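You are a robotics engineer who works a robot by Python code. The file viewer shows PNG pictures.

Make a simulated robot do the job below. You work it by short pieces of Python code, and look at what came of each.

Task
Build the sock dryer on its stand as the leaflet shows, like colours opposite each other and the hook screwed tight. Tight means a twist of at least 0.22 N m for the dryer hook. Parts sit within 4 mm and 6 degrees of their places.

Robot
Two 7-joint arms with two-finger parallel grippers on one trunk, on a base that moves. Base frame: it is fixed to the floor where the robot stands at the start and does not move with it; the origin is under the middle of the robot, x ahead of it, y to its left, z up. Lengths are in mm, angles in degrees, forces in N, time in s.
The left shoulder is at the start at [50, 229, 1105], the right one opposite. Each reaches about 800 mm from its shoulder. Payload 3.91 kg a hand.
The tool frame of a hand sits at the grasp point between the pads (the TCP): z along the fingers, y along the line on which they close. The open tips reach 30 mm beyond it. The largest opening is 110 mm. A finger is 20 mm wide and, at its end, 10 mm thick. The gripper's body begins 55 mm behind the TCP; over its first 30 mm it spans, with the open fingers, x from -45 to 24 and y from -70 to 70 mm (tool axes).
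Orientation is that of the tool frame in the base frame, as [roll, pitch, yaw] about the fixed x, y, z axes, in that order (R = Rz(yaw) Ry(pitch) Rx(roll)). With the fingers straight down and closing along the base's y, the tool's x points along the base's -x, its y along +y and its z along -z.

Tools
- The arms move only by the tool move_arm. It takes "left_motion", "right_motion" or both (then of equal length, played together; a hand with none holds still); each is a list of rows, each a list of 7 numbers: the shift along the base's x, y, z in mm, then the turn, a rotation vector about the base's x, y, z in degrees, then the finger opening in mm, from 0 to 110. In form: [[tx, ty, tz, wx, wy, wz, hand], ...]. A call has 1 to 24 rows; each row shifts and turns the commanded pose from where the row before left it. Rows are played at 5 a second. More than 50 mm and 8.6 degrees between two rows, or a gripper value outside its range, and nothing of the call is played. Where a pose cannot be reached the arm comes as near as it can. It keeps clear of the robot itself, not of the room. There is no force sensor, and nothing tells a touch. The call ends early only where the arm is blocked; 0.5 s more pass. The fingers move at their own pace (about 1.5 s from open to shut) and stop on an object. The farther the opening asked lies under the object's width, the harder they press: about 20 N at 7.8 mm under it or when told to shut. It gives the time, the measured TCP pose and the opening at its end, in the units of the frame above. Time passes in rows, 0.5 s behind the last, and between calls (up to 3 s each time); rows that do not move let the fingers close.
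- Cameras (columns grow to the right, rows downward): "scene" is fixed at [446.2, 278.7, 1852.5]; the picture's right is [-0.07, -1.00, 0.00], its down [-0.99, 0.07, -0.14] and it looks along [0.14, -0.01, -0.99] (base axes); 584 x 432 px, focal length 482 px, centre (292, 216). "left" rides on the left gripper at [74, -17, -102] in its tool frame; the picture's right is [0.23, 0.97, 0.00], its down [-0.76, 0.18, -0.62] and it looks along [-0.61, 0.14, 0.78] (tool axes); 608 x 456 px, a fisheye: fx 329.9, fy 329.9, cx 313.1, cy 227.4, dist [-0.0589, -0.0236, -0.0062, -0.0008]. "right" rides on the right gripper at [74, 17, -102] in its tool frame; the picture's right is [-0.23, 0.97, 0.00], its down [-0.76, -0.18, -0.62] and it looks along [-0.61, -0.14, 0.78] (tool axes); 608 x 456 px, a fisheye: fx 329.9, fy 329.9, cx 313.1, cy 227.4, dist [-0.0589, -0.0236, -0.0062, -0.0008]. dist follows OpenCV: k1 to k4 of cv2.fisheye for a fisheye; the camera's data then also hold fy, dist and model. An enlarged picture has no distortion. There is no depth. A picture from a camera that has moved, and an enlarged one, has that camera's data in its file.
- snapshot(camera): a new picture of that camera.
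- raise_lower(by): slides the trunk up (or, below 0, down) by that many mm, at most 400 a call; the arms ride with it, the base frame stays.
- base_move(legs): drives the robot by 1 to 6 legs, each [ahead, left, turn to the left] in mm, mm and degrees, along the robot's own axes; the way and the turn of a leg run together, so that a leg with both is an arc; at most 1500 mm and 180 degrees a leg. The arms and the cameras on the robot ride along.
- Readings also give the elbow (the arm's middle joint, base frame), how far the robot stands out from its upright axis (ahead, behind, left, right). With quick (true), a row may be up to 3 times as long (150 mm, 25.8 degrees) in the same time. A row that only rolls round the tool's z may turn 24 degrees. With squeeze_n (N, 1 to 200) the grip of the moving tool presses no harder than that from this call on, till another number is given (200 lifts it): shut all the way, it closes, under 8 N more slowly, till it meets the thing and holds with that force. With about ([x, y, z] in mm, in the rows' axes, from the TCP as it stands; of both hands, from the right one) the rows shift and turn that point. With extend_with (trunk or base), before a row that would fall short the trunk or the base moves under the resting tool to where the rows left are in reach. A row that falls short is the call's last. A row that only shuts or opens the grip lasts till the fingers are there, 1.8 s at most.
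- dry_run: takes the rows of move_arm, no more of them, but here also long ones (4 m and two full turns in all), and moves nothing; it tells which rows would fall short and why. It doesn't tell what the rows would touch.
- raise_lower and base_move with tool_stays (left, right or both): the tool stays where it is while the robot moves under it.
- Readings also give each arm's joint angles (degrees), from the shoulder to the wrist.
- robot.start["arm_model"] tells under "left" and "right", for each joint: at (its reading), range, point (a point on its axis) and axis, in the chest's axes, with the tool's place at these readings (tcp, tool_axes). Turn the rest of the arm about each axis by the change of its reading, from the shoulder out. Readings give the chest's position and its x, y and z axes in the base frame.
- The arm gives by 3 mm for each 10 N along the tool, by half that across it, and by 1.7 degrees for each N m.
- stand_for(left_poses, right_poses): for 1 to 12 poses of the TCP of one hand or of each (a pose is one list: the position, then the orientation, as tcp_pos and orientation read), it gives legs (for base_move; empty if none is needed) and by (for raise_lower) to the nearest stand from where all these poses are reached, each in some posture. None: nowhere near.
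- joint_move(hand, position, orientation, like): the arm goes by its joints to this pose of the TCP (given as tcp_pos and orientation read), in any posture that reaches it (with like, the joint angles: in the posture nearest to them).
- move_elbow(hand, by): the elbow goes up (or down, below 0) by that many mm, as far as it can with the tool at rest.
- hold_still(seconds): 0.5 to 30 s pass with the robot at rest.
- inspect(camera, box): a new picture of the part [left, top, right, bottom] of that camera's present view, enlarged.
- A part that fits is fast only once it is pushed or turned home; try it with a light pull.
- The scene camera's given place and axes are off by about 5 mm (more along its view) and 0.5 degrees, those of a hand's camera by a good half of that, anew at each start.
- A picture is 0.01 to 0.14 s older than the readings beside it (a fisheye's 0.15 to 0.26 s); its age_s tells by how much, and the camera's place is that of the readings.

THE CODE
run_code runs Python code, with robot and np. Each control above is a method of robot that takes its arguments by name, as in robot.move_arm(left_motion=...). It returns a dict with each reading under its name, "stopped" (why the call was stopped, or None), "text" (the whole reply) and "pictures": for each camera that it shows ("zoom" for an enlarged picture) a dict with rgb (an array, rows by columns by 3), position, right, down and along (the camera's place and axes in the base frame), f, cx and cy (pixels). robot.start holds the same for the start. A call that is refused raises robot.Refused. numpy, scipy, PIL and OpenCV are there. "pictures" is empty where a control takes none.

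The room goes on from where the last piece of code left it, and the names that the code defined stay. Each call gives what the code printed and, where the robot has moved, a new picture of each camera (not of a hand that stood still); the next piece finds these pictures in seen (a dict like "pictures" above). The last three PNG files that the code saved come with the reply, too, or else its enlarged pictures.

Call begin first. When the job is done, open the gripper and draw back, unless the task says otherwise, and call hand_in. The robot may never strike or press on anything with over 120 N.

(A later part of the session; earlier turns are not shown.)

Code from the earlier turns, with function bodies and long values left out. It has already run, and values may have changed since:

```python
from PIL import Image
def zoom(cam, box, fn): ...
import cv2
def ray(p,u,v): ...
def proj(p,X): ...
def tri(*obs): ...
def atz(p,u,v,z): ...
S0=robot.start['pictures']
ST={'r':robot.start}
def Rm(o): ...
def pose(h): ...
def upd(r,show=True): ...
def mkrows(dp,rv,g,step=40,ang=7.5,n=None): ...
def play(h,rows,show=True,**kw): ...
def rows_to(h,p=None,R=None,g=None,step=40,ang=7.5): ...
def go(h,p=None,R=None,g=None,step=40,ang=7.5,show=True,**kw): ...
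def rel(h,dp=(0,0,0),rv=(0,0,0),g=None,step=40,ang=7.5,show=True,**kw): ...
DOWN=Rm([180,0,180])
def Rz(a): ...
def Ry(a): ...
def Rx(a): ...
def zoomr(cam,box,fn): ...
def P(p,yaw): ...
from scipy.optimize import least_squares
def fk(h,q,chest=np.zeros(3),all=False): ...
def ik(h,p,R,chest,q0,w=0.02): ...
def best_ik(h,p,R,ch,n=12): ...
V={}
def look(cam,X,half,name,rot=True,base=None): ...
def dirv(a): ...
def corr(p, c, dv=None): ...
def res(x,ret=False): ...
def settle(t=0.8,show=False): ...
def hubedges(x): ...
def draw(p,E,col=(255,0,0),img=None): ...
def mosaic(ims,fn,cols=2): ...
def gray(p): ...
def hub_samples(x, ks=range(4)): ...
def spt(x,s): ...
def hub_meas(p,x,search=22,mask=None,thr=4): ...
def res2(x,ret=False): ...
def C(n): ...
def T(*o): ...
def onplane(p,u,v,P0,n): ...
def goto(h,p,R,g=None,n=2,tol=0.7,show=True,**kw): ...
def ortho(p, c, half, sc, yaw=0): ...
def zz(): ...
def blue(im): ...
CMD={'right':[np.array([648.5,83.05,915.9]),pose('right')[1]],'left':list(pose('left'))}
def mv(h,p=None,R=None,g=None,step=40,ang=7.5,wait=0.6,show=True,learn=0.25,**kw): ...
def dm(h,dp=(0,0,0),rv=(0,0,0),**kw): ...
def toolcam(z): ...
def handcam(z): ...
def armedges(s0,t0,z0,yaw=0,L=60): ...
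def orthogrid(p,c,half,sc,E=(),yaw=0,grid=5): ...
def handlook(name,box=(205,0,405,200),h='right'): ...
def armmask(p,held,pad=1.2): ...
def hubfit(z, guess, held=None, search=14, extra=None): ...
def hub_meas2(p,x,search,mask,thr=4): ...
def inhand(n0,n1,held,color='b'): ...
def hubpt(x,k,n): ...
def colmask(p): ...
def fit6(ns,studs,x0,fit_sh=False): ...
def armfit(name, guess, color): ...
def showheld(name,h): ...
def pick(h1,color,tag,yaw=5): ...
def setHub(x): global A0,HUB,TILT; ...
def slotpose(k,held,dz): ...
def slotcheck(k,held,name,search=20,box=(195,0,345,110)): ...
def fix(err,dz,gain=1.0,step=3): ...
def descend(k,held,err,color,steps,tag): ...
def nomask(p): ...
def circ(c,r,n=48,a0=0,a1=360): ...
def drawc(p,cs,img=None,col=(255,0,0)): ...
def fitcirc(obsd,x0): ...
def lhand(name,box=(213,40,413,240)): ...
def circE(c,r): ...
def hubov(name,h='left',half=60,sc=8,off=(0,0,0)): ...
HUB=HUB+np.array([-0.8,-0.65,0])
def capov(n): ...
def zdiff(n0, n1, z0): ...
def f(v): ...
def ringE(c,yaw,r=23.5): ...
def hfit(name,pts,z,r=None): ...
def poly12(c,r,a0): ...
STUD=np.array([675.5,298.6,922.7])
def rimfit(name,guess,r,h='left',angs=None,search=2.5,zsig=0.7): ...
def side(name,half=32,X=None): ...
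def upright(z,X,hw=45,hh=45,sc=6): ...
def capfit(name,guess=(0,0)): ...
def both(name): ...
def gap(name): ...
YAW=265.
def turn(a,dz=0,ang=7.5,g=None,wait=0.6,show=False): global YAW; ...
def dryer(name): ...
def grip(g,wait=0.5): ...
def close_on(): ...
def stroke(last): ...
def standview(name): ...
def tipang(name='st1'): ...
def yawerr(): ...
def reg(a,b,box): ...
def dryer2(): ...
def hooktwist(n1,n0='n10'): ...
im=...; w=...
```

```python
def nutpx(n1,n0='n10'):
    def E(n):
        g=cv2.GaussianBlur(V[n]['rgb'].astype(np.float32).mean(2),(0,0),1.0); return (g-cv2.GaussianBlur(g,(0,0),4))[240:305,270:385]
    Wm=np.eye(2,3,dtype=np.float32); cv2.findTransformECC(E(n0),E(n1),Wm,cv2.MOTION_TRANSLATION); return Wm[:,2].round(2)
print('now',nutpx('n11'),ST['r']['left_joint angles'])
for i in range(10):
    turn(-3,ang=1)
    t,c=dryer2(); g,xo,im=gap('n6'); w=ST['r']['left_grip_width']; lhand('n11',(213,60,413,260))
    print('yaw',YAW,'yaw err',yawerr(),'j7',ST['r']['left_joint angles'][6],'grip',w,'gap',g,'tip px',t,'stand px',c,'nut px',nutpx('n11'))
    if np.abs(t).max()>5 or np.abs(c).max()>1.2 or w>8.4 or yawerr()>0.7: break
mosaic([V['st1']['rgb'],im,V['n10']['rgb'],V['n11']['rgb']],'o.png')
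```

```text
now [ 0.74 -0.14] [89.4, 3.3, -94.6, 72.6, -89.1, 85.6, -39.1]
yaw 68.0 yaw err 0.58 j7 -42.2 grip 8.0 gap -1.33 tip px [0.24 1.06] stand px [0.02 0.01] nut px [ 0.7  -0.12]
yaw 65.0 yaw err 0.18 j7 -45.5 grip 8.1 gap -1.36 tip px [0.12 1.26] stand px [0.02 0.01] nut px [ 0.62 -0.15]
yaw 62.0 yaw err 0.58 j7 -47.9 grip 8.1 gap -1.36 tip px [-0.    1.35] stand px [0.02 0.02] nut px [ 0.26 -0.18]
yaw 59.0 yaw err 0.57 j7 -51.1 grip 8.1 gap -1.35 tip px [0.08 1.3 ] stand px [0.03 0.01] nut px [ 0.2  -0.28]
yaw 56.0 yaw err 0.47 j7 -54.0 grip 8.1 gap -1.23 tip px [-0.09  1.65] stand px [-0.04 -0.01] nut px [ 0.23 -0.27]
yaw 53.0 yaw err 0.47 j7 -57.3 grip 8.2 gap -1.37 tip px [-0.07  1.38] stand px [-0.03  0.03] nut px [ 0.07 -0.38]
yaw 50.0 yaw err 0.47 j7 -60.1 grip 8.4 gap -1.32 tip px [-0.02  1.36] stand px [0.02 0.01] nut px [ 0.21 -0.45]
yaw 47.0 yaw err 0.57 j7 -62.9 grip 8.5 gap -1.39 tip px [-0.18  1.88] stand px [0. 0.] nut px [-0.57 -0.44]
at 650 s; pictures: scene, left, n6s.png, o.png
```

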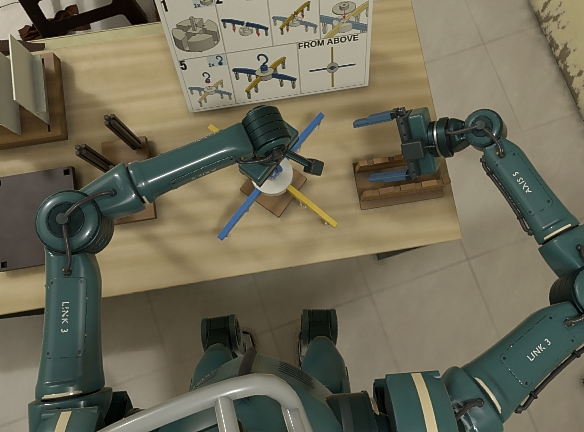

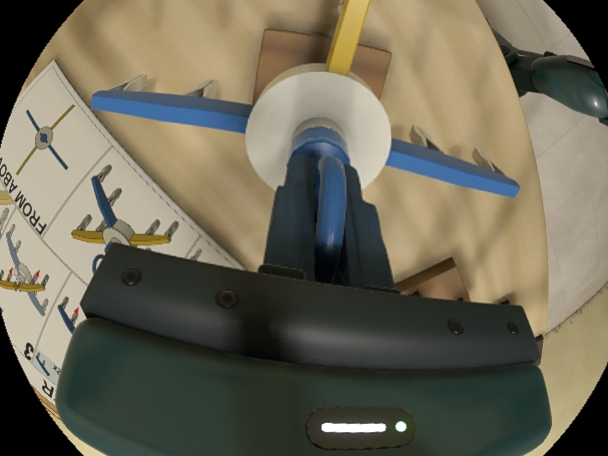

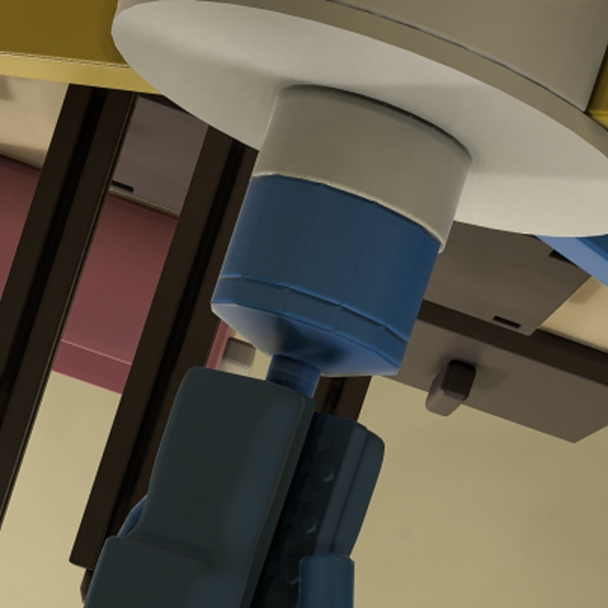

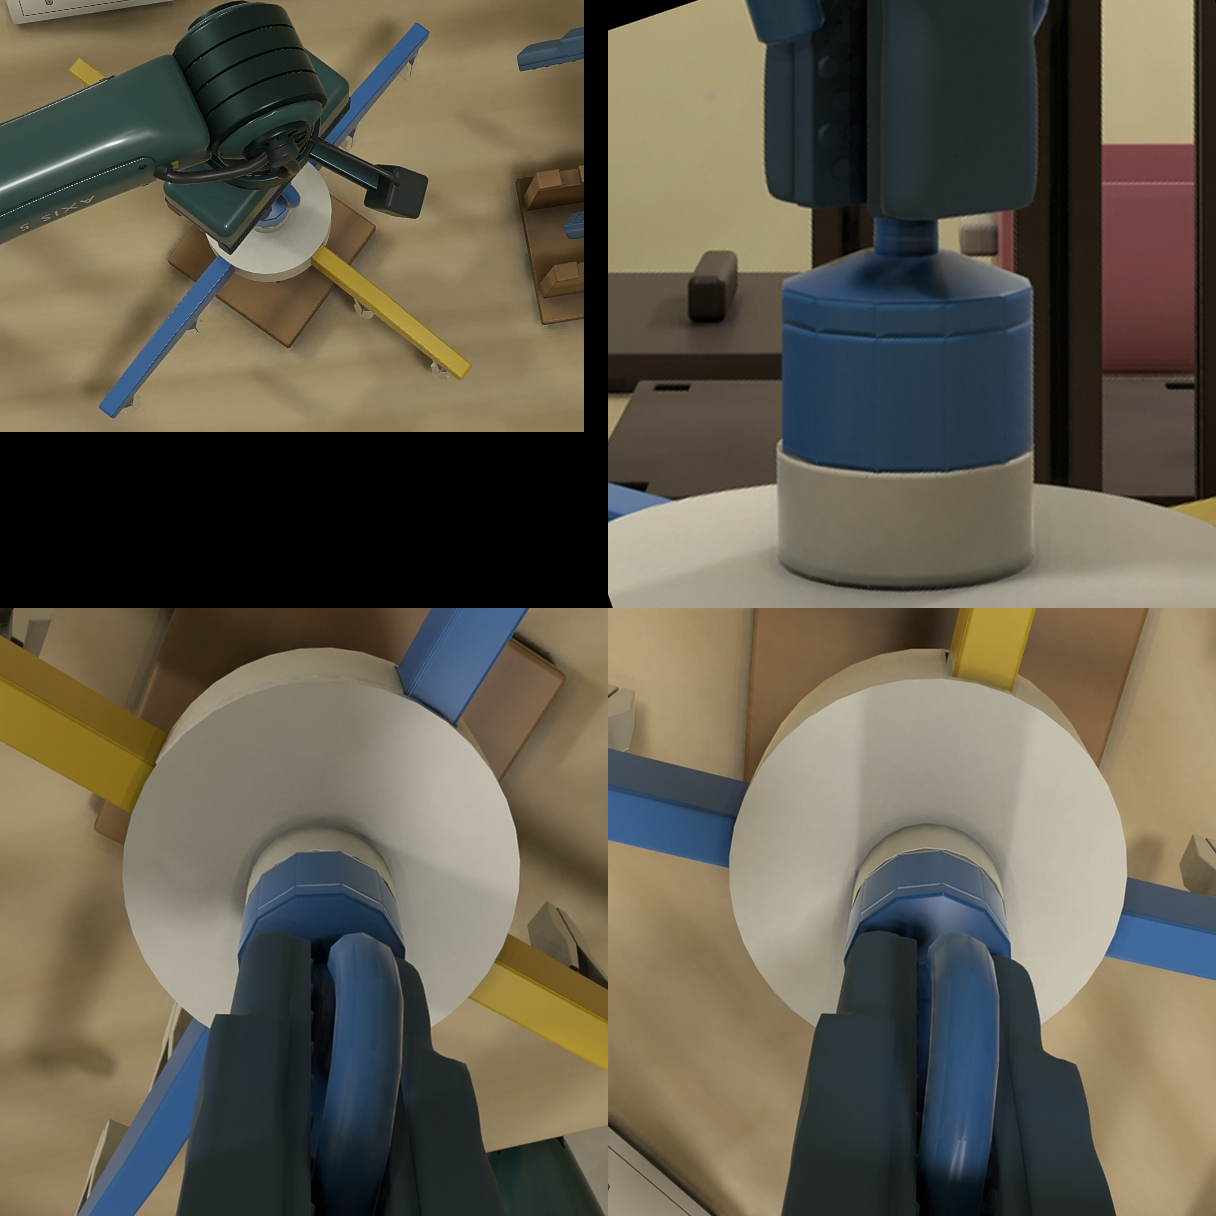

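```python
def nutang(im):
    # phase of the nut's twelve facets, from the lower rim's vertical edges in the side view
    g=cv2.GaussianBlur(im.astype(np.float32).mean(2),(0,0),1.0)[350:440].mean(0); d=np.abs(g-cv2.GaussianBlur(g[None],(0,0),3)[0])
    f=im.astype(np.float32); m=((f[...,2]-f[...,0])/(f.sum(2)+20))[370:420].mean(0); xs=np.where(m[140:470]>0.12)[0]+140; xc=(xs.min()+xs.max())/2
    best=max((sum(np.interp(xc+128*np.sin(np.radians(a+30*k))/(1-16/330*np.cos(np.radians(a+30*k))),np.arange(len(d)),d) for k in(-2,-1,0,1)),a) for a in np.arange(0,30,.25))
    return best[1]
print('facet phase',nutang(im))
for i in range(6):
    turn(-3,ang=1)
    t,c=dryer2(); g,xo,im=gap('n6'); w=ST['r']['left_grip_width']; lhand('n11',(213,60,413,260))
    print('yaw',YAW,'yaw err',yawerr(),'j7',ST['r']['left_joint angles'][6],'grip',w,'gap',g,'tip px',t,'stand px',c,'facet phase',nutang(im))
    if np.abs(t).max()>5 or np.abs(c).max()>1.2 or w>9.6 or yawerr()>0.8: break
mosaic([V['st1']['rgb'],im,V['n10']['rgb'],V['n11']['rgb']],'o.png')
```

```text
facet phase 16.75
yaw 44.0 yaw err 0.77 j7 -66.0 grip 8.7 gap -1.39 tip px [-0.11  1.72] stand px [-0.    0.02] facet phase 15.25
yaw 41.0 yaw err 0.77 j7 -68.8 grip 9.0 gap -1.38 tip px [-0.14  1.73] stand px [-0.02  0.  ] facet phase 13.75
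yaw 38.0 yaw err 0.57 j7 -72.0 grip 9.3 gap -1.28 tip px [-0.17  1.79] stand px [-0.02  0.02] facet phase 11.75
yaw 35.0 yaw err 0.67 j7 -74.9 grip 9.8 gap -1.32 tip px [-0.25  1.92] stand px [0.01 0.02] facet phase 9.75
at 656 s; pictures: scene, left, n6s.png, o.png
```

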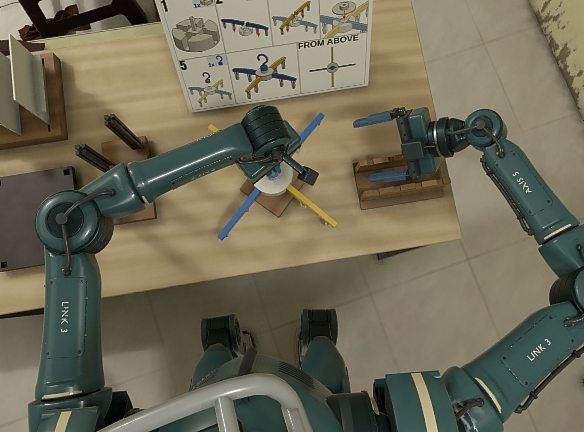

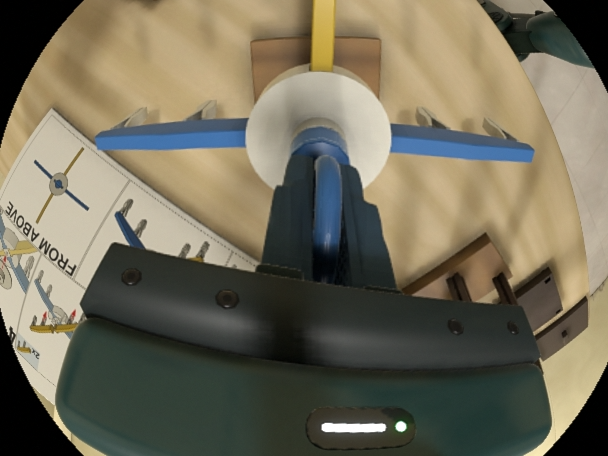

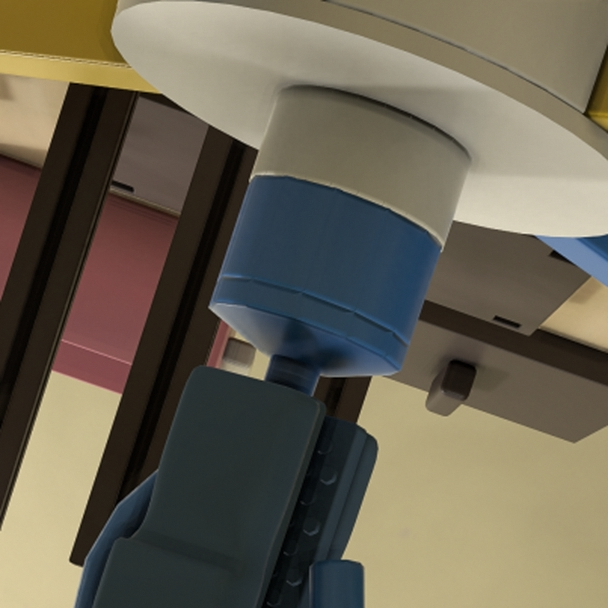

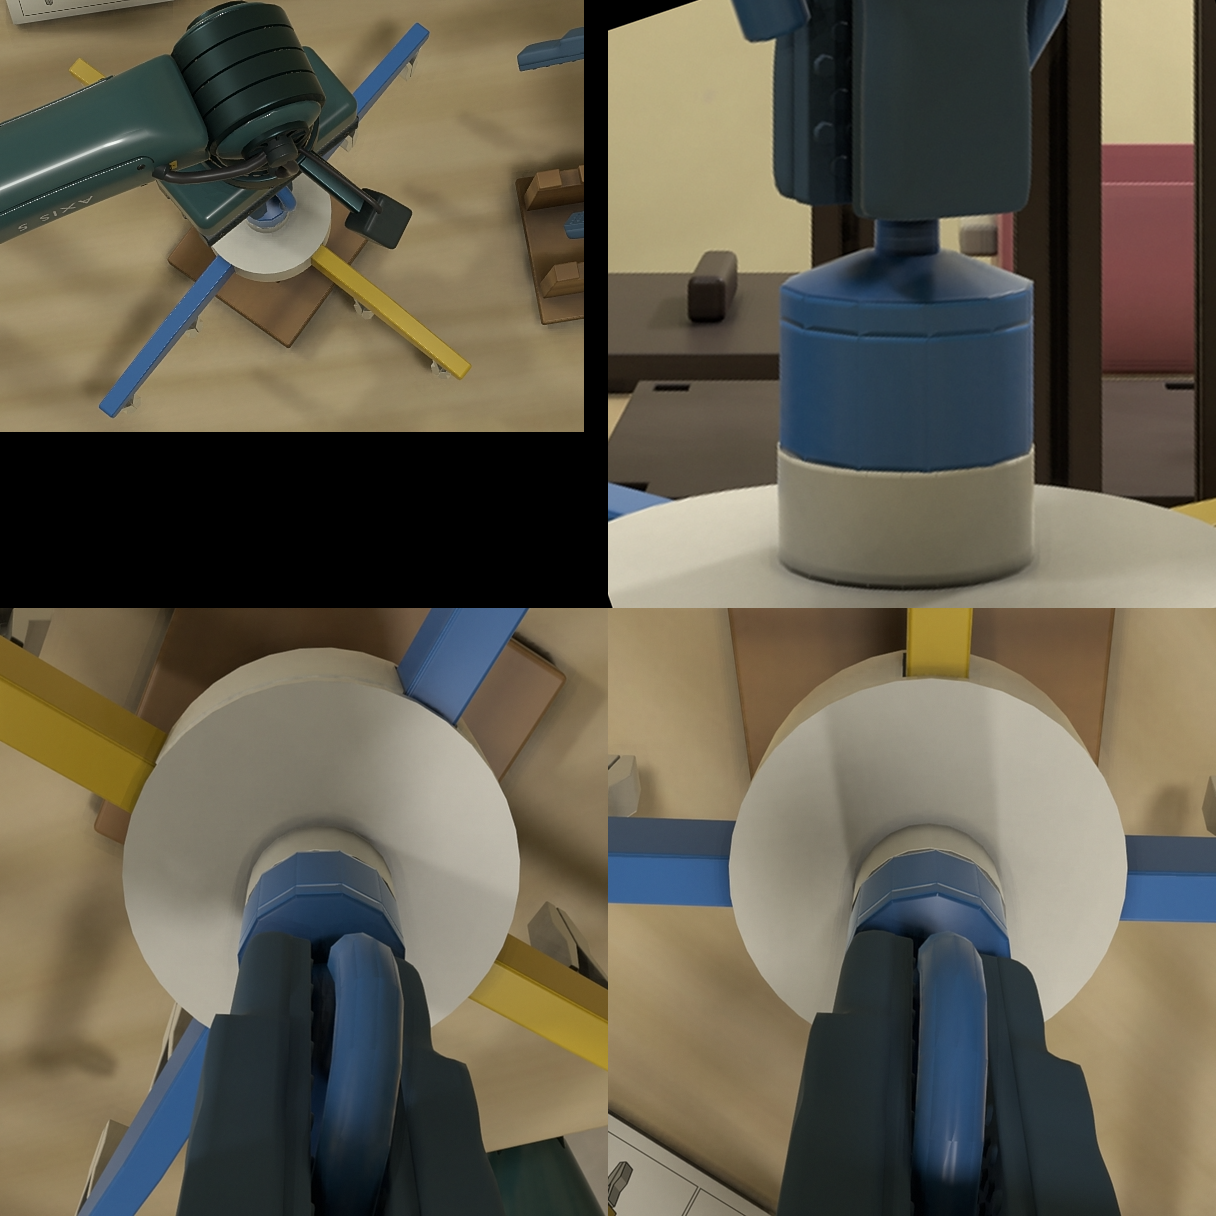

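```python
def wide(n):
    return [handlook(n+'a',(20,110,170,260),'left'),handlook(n+'b',(410,170,540,300),'left'),handlook(n+'c',(230,0,400,100),'left')]
A=wide('w0'); o0=ST['r']['left_orientation']; q0=ST['r']['left_joint angles']; ph0=nutang(gap('n6')[2])
print('open',grip(72,1.0))
B=wide('w1'); print(o0,ST['r']['left_orientation']); print(q0,ST['r']['left_joint angles']); print('yaw err free',yawerr())
im=gap('n6')[2]; print('facet phase',ph0,nutang(im),dryer2())
# hand rotation from image features on the leaflet and the post stand
def flow(a,b):
    ga=cv2.cvtColor(a['rgb'],cv2.COLOR_RGB2GRAY); gb=cv2.cvtColor(b['rgb'],cv2.COLOR_RGB2GRAY)
    p0=cv2.goodFeaturesToTrack(ga,80,0.05,10); p1,s_,e_=cv2.calcOpticalFlowPyrLK(ga,gb,p0,None,winSize=(21,21),maxLevel=3)
    ok=(s_[:,0]==1)&(e_[:,0]<5); return p0[ok,0],p1[ok,0]
Pa=[];Pb=[]
for a,b in zip(A,B):
    pa,pb=flow(a,b); ca,cb=handcam(a),handcam(b)
    for u,v in zip(pa,pb):
        if np.linalg.norm(u-v)>0.6: Pa.append(onplane(ca,*u,[0,0,-185],np.array([0,0,1.]))[:2]); Pb.append(onplane(cb,*v,[0,0,-185],np.array([0,0,1.]))[:2])
Pa=np.array(Pa);Pb=np.array(Pb)
s=least_squares(lambda v:((Pa@np.array([[1,v[0]],[-v[0],1]]))*(1+v[3])+v[1:3]-Pb).ravel(),[0,0,0,0],loss='cauchy',f_scale=0.2)
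print('features',len(Pa),'spring-back deg',np.degrees(s.x[0]).round(2),'torque',(np.degrees(s.x[0])/1.7).round(2),s.x[1:].round(3))
Image.fromarray(im).save('o.png')
```

```text
open 71.5
[180.0, 0.0, -144.3] [-179.9, -0.3, -144.9]
[89.3, 3.5, -94.4, 72.9, -89.2, 85.7, -74.9] [89.1, 3.5, -94.4, 72.7, -89.4, 85.3, -75.6]
yaw err free 0.08
facet phase 8.75 9.75 (array([1.21, 0.2 ], dtype=float32), array([0.02, 0.01], dtype=float32))
features 88 spring-back deg 0.43 torque 0.25 [0.44  2.217 0.001]
at 658 s; pictures: scene, left, n6s.png, o.png
```

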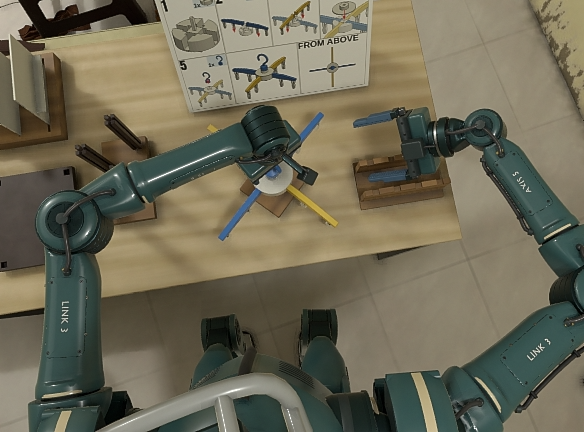

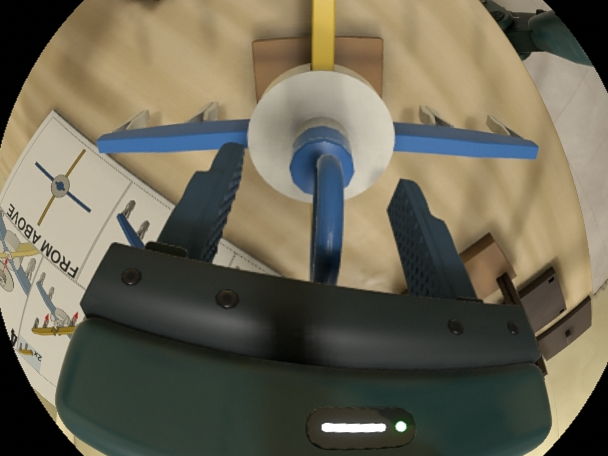

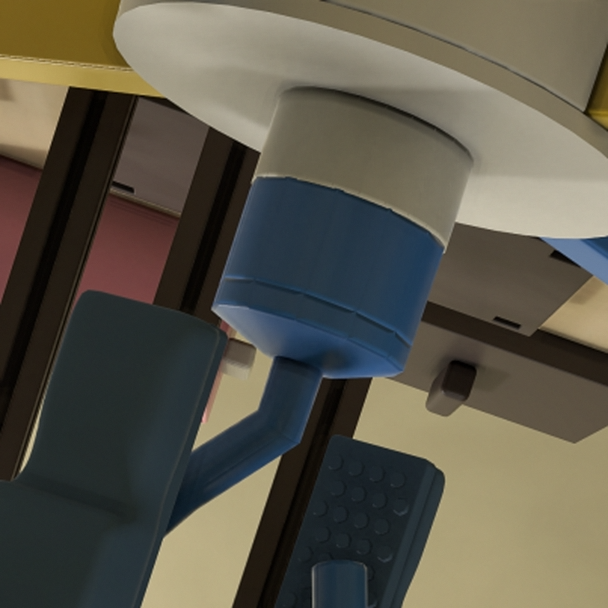

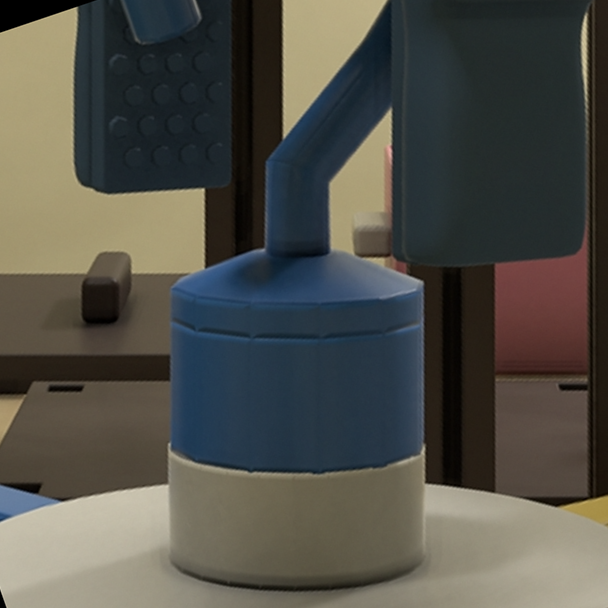

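```python
CMD['left'][0]=np.array([675.6,297.6,967.5])
mv('left',[675.6,297.6,1075],step=12)
mv('left',[690,312,1110],Rz(47)*DOWN,g=100)
z=handlook('f1',(150,0,480,200),'left')
im=orthogrid(C('f1'),np.r_[HUB[:2],885],190,2.6,[(np.r_[HUB[:2],885],np.r_[HUB[:2],885]+185*dirv(-39.9+90*k)) for k in range(4)],grid=0)
Image.fromarray(im).save('top.png')
z=side('f2',135,STUD+[0,0,0]); Image.fromarray(upright(z,STUD+[0,0,-20],170,130,3)).save('o.png')
```

```text
t 661.0 left [ 675.6  297.6 1076.2] err [0.  0.  1.2] [-0.3  0.2  0.1] grip 71.5 q [ 99.   3. -87.  70. -82.  96. -77.]
t 662.4 left [ 691.   311.5 1110.8] err [ 1.  -0.5  0.8] [-0.2  0.1  0.1] grip 99.9 q [103.   3. -86.  66. -80.  99. -69.]
at 662 s; pictures: scene, left, top.png, f2.png, o.png
```

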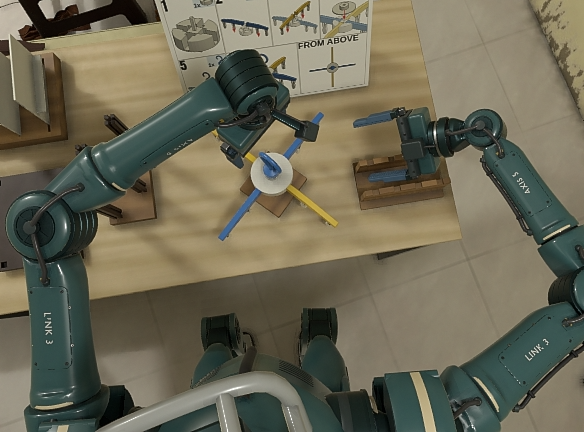

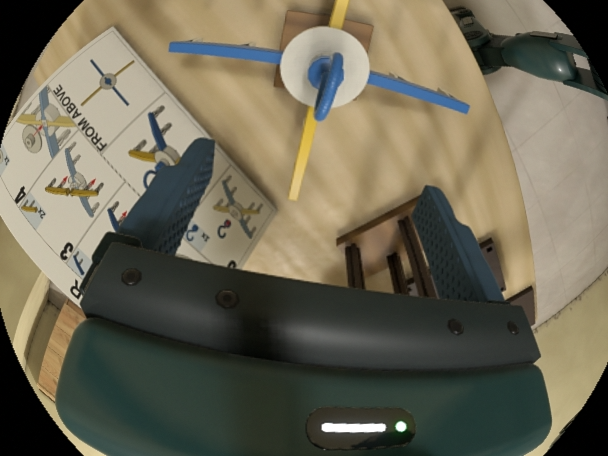

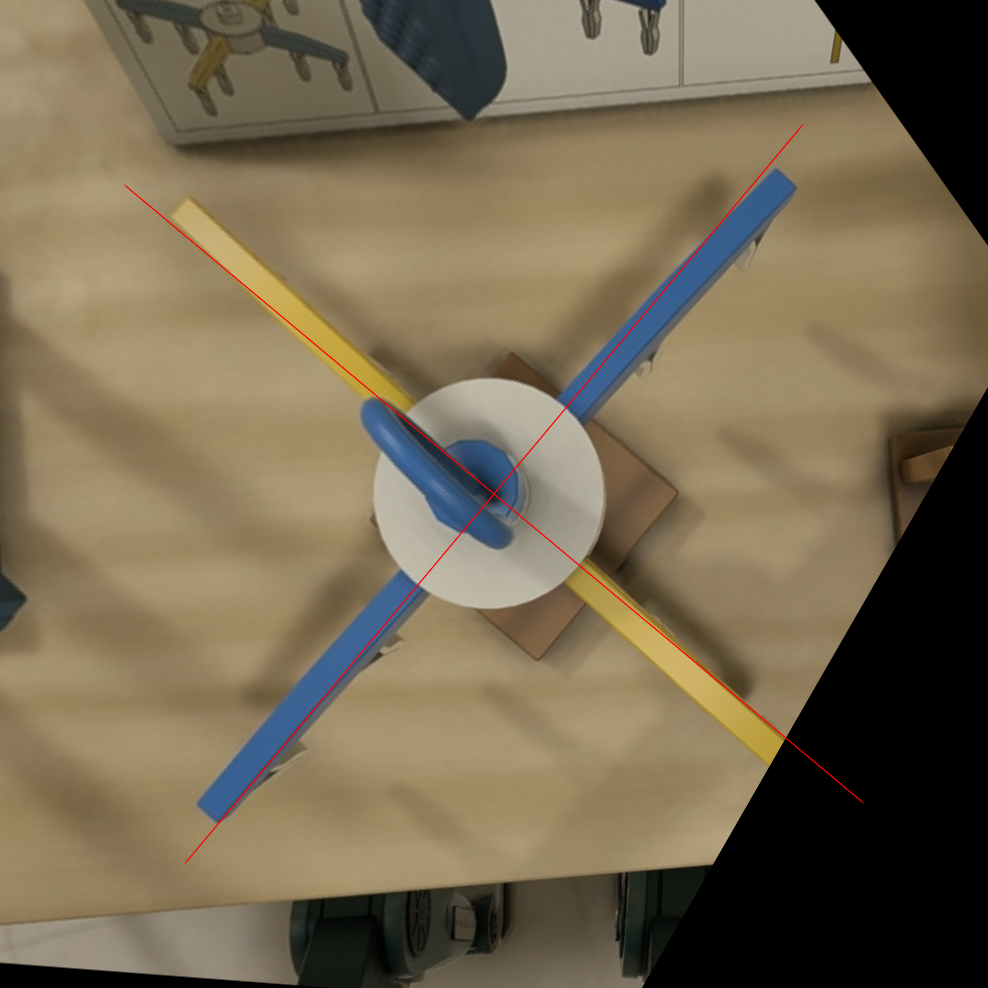

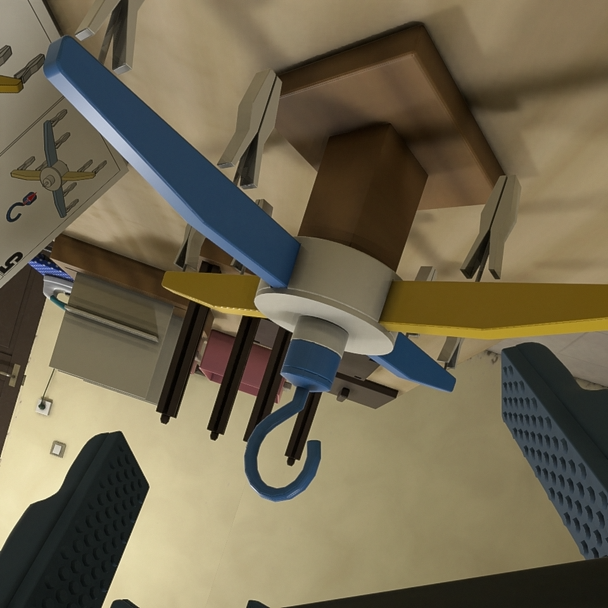

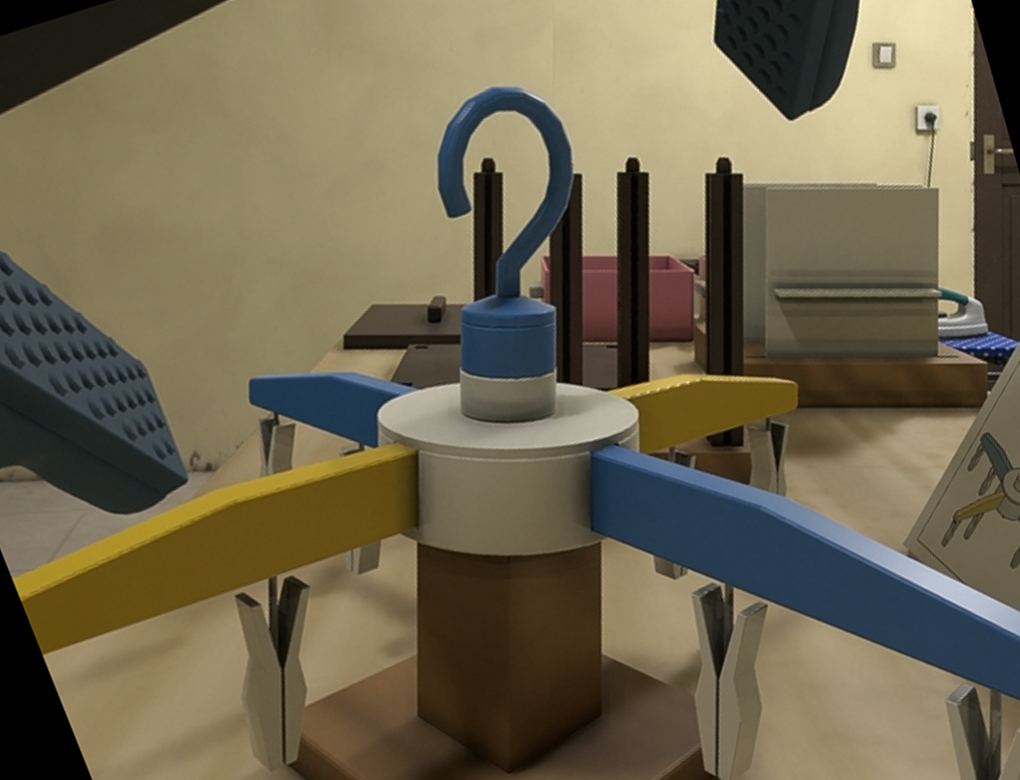

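```python
a=137.6; PC=np.r_[HUB[:2]+[0.4,0.4],0]+130*dirv(a)
mv('left',PC+[0,0,1090],Rz(20)*DOWN,g=40,step=25,wait=0,show=False)
mv('left',PC+[0,0,1060],Rz(a-180)*DOWN)
mv('left',PC+[0,0,945],step=15)
z=lhand('u1',(213,40,413,260)); Image.fromarray(orthogrid(handcam(z),np.array([0,0,-61.]),35,8)).save('o.png'); print(dryer2())
```

```text
t 666.8 left [ 578.9  385.7 1059.7] err [-0.6  0.1 -0.3] [0.1 0.1 0.1] grip 39.7 q [  94.   24.  -82.  108.  -83.   98. -138.]
t 669.3 left [579.  386.8 945.1] err [-0.5  1.2  0.1] [0.1 0.1 0.1] grip 39.7 q [  84.   25.  -90.  109.  -96.   89. -138.]
(array([1.19, 0.25], dtype=float32), array([-0.04,  0.02], dtype=float32))
at 669 s; pictures: scene, left, o.png
```

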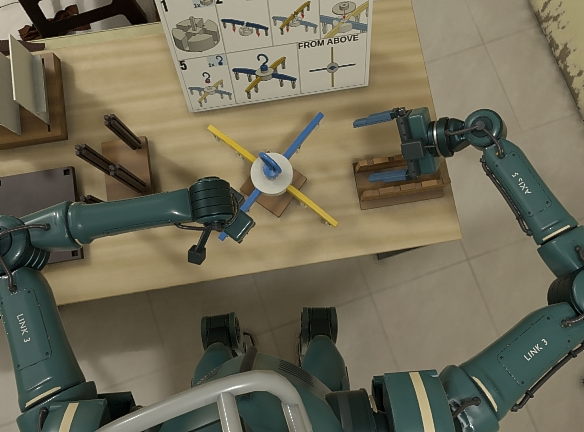

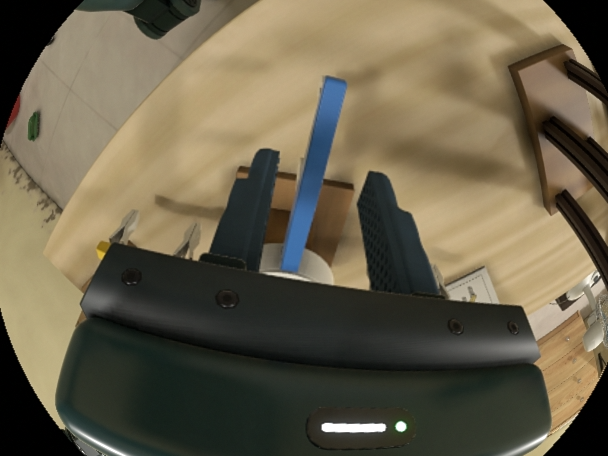

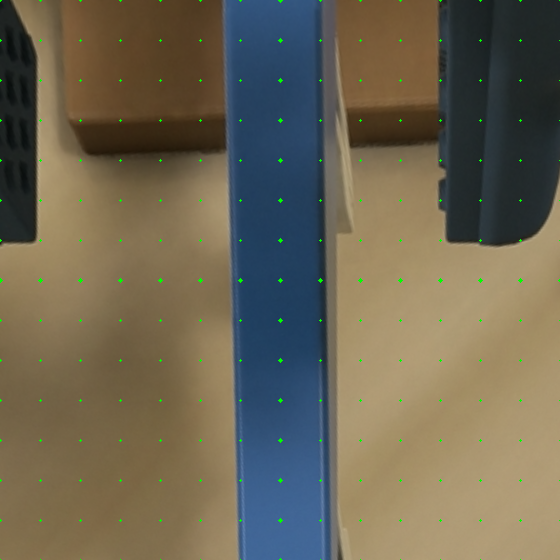

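```python
def tip2():
    z=standview('st1'); A=cv2.GaussianBlur(V['st0']['rgb'][345:385,435:480,2].astype(np.float32),(0,0),1); B=cv2.GaussianBlur(z['rgb'][320:410,410:505,2].astype(np.float32),(0,0),1)
    r_=cv2.matchTemplate(B,A,cv2.TM_CCOEFF_NORMED); y,x=np.unravel_index(r_.argmax(),r_.shape); d=np.array([x-25,y-25.])
    return d,round(float((d-[1.2,0.25])@np.array([0.66,-0.75])/ (1.52*160)*57.3),2)
mv('left',PC+[0,0,904],step=8)
dm('left',13*dirv(a+90),step=3,learn=0); print(tip2())
for i in range(6):
    dm('left',2*dirv(a+90),step=1,learn=0,show=False); d,an=tip2(); print(d,an)
    if an>2.0: break
dm('left',-10*dirv(a+90),step=3,learn=0); print(tip2())
mv('left',np.r_[CMD['left'][0][:2],1060],step=15); print(tip2(),dryer2()[1])
```

```text
t 671.5 left [577.4 384.5 904.8] err [-2.1 -1.1  0.8] [-0.  -0.   0.1] grip 39.7 q [  80.   24.  -94.  107. -101.   85. -139.]
t 673.4 left [570.6 376.7 904.1] err [ 0.4  0.9 -0.1] [-0. -0.  0.] grip 39.7 q [  80.   23.  -94.  108. -101.   86. -136.]
(array([1., 0.]), 0.01)
[1. 0.] 0.01
[1. 0.] 0.01
[2. 0.] 0.17
[ 4. -4.] 1.19
[ 7. -8.] 2.36
t 682.1 left [571.6 377.6 905.3] err [1.4 1.8 1.1] [-0. -0.  0.] grip 39.8 q [  80.   23.  -94.  108. -101.   86. -137.]
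(array([ 7., -8.]), 2.36)
t 685.4 left [ 569.9  377.1 1060.5] err [-0.3  1.3  0.5] [-0. -0.  0.] grip 39.8 q [  94.   22.  -80.  108.  -83.   99. -136.]
(array([ 7., -8.]), 2.36) [-0.02  0.02]
at 685 s; pictures: scene, left, 1209_zoom.png, 1212_zoom.png, 1213_zoom.png
```

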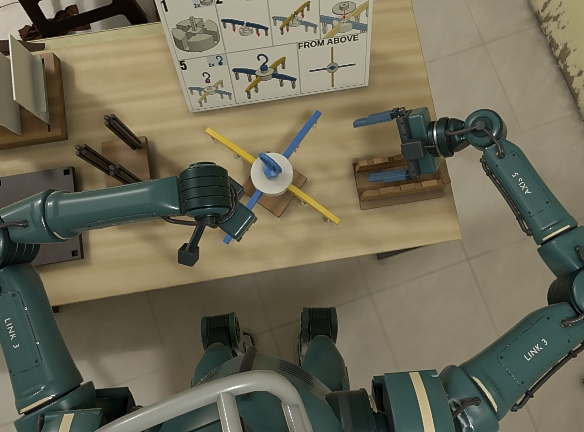

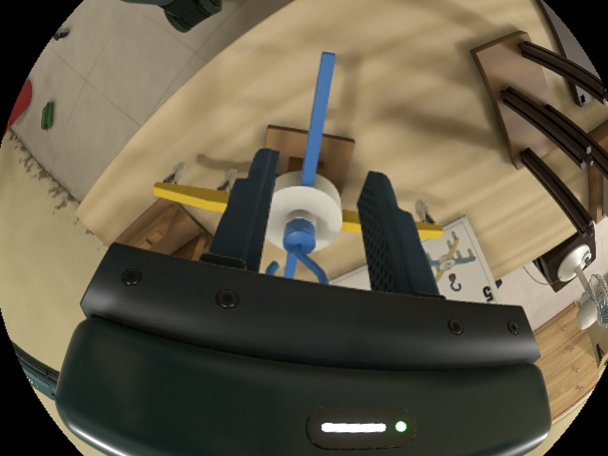

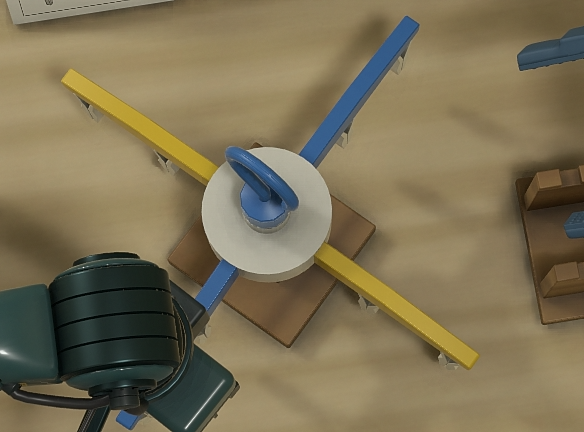

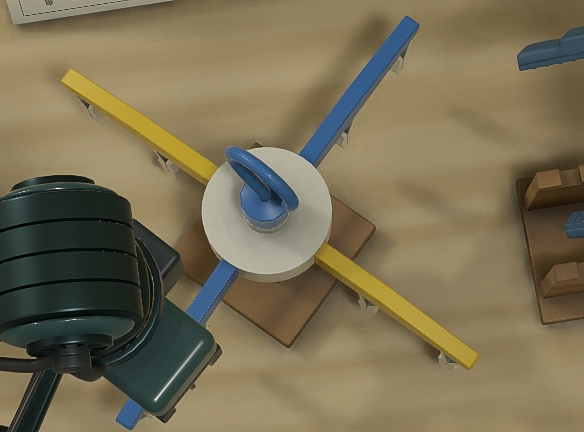

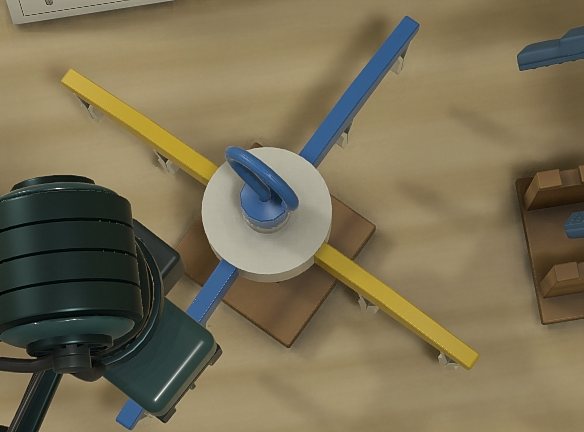

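```python
z=side('f3',60,STUD+[0,0,-15]); fin=upright(z,STUD+[0,0,-15],55,50,5)
mv('left',[500,480,1130],Rz(0)*DOWN,g=110,step=25)
dm('right',[-70,-60,90],g=110,step=25)
settle(2)
b=robot.snapshot(camera='scene')['pictures']['scene']
z=zoom('scene',[60,70,470,300],'fin.png')
def pt(im,box): return {'rgb':im}
for nm,box in {'posts':(70,108,160,200),'rack':(350,165,400,212),'stand':(262,203,300,220),'leaflet':(180,10,370,110),'far left':(0,30,70,150)}.items():
    print(nm,reg(S0['scene'],b,box))
Image.fromarray(fin).save('o.png')
```

```text
t 687.6 left [ 500.8  480.2 1131.2] err [0.8 0.2 1.2] [-0.  -0.1 -0. ] grip 109.8 q [108.  43. -77. 126. -65. 102. -93.]
t 689.8 right [ 614.5   36.8 1074.9] err [-0.2 -0.4  1.5] [-0.1 -0.1  0.1] grip 109.9 q [ 85.  80. -84.  97. -35.  74.  67.]
posts [0.19 0.27]
rack [1.75 0.22]
stand [-0.01 -0.39]
leaflet [-0.    0.01]
far left [ 0.01 -0.03]
at 692 s; pictures: scene, right, left, f3.png, fin.png, o.png
```

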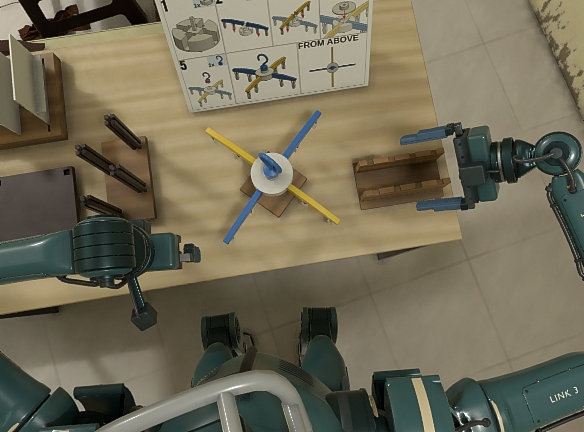

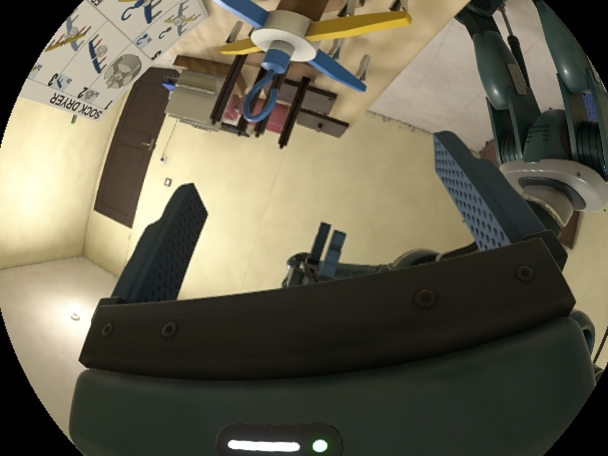

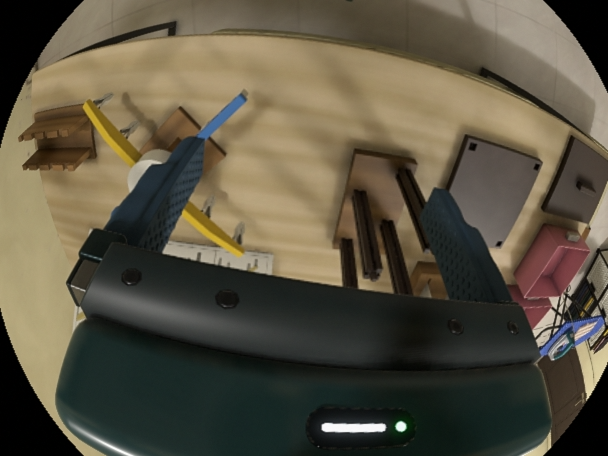

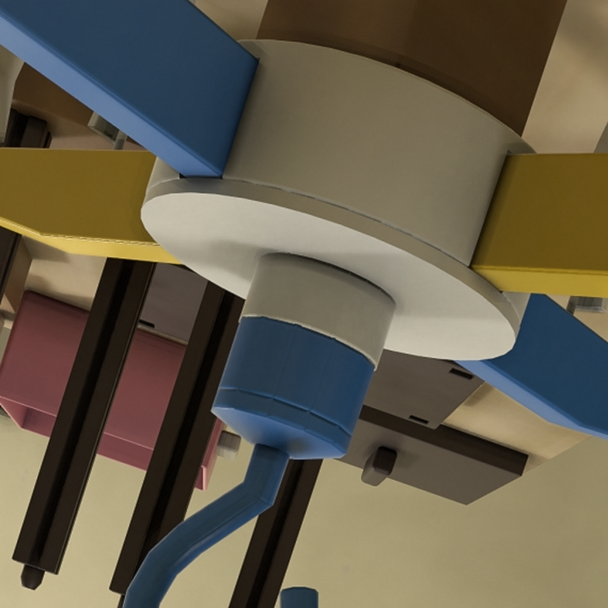

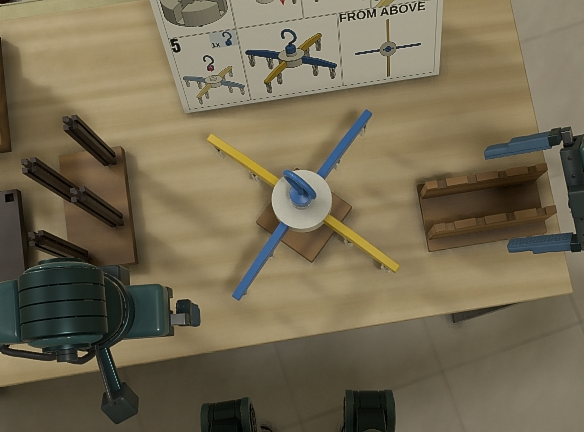

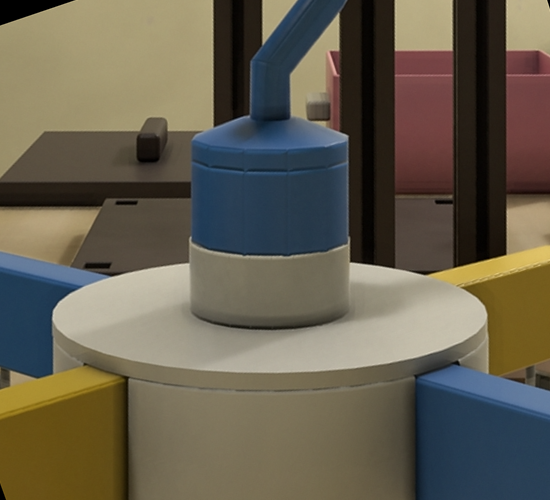

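Request:
hand_in()

```text
Handed in.
```

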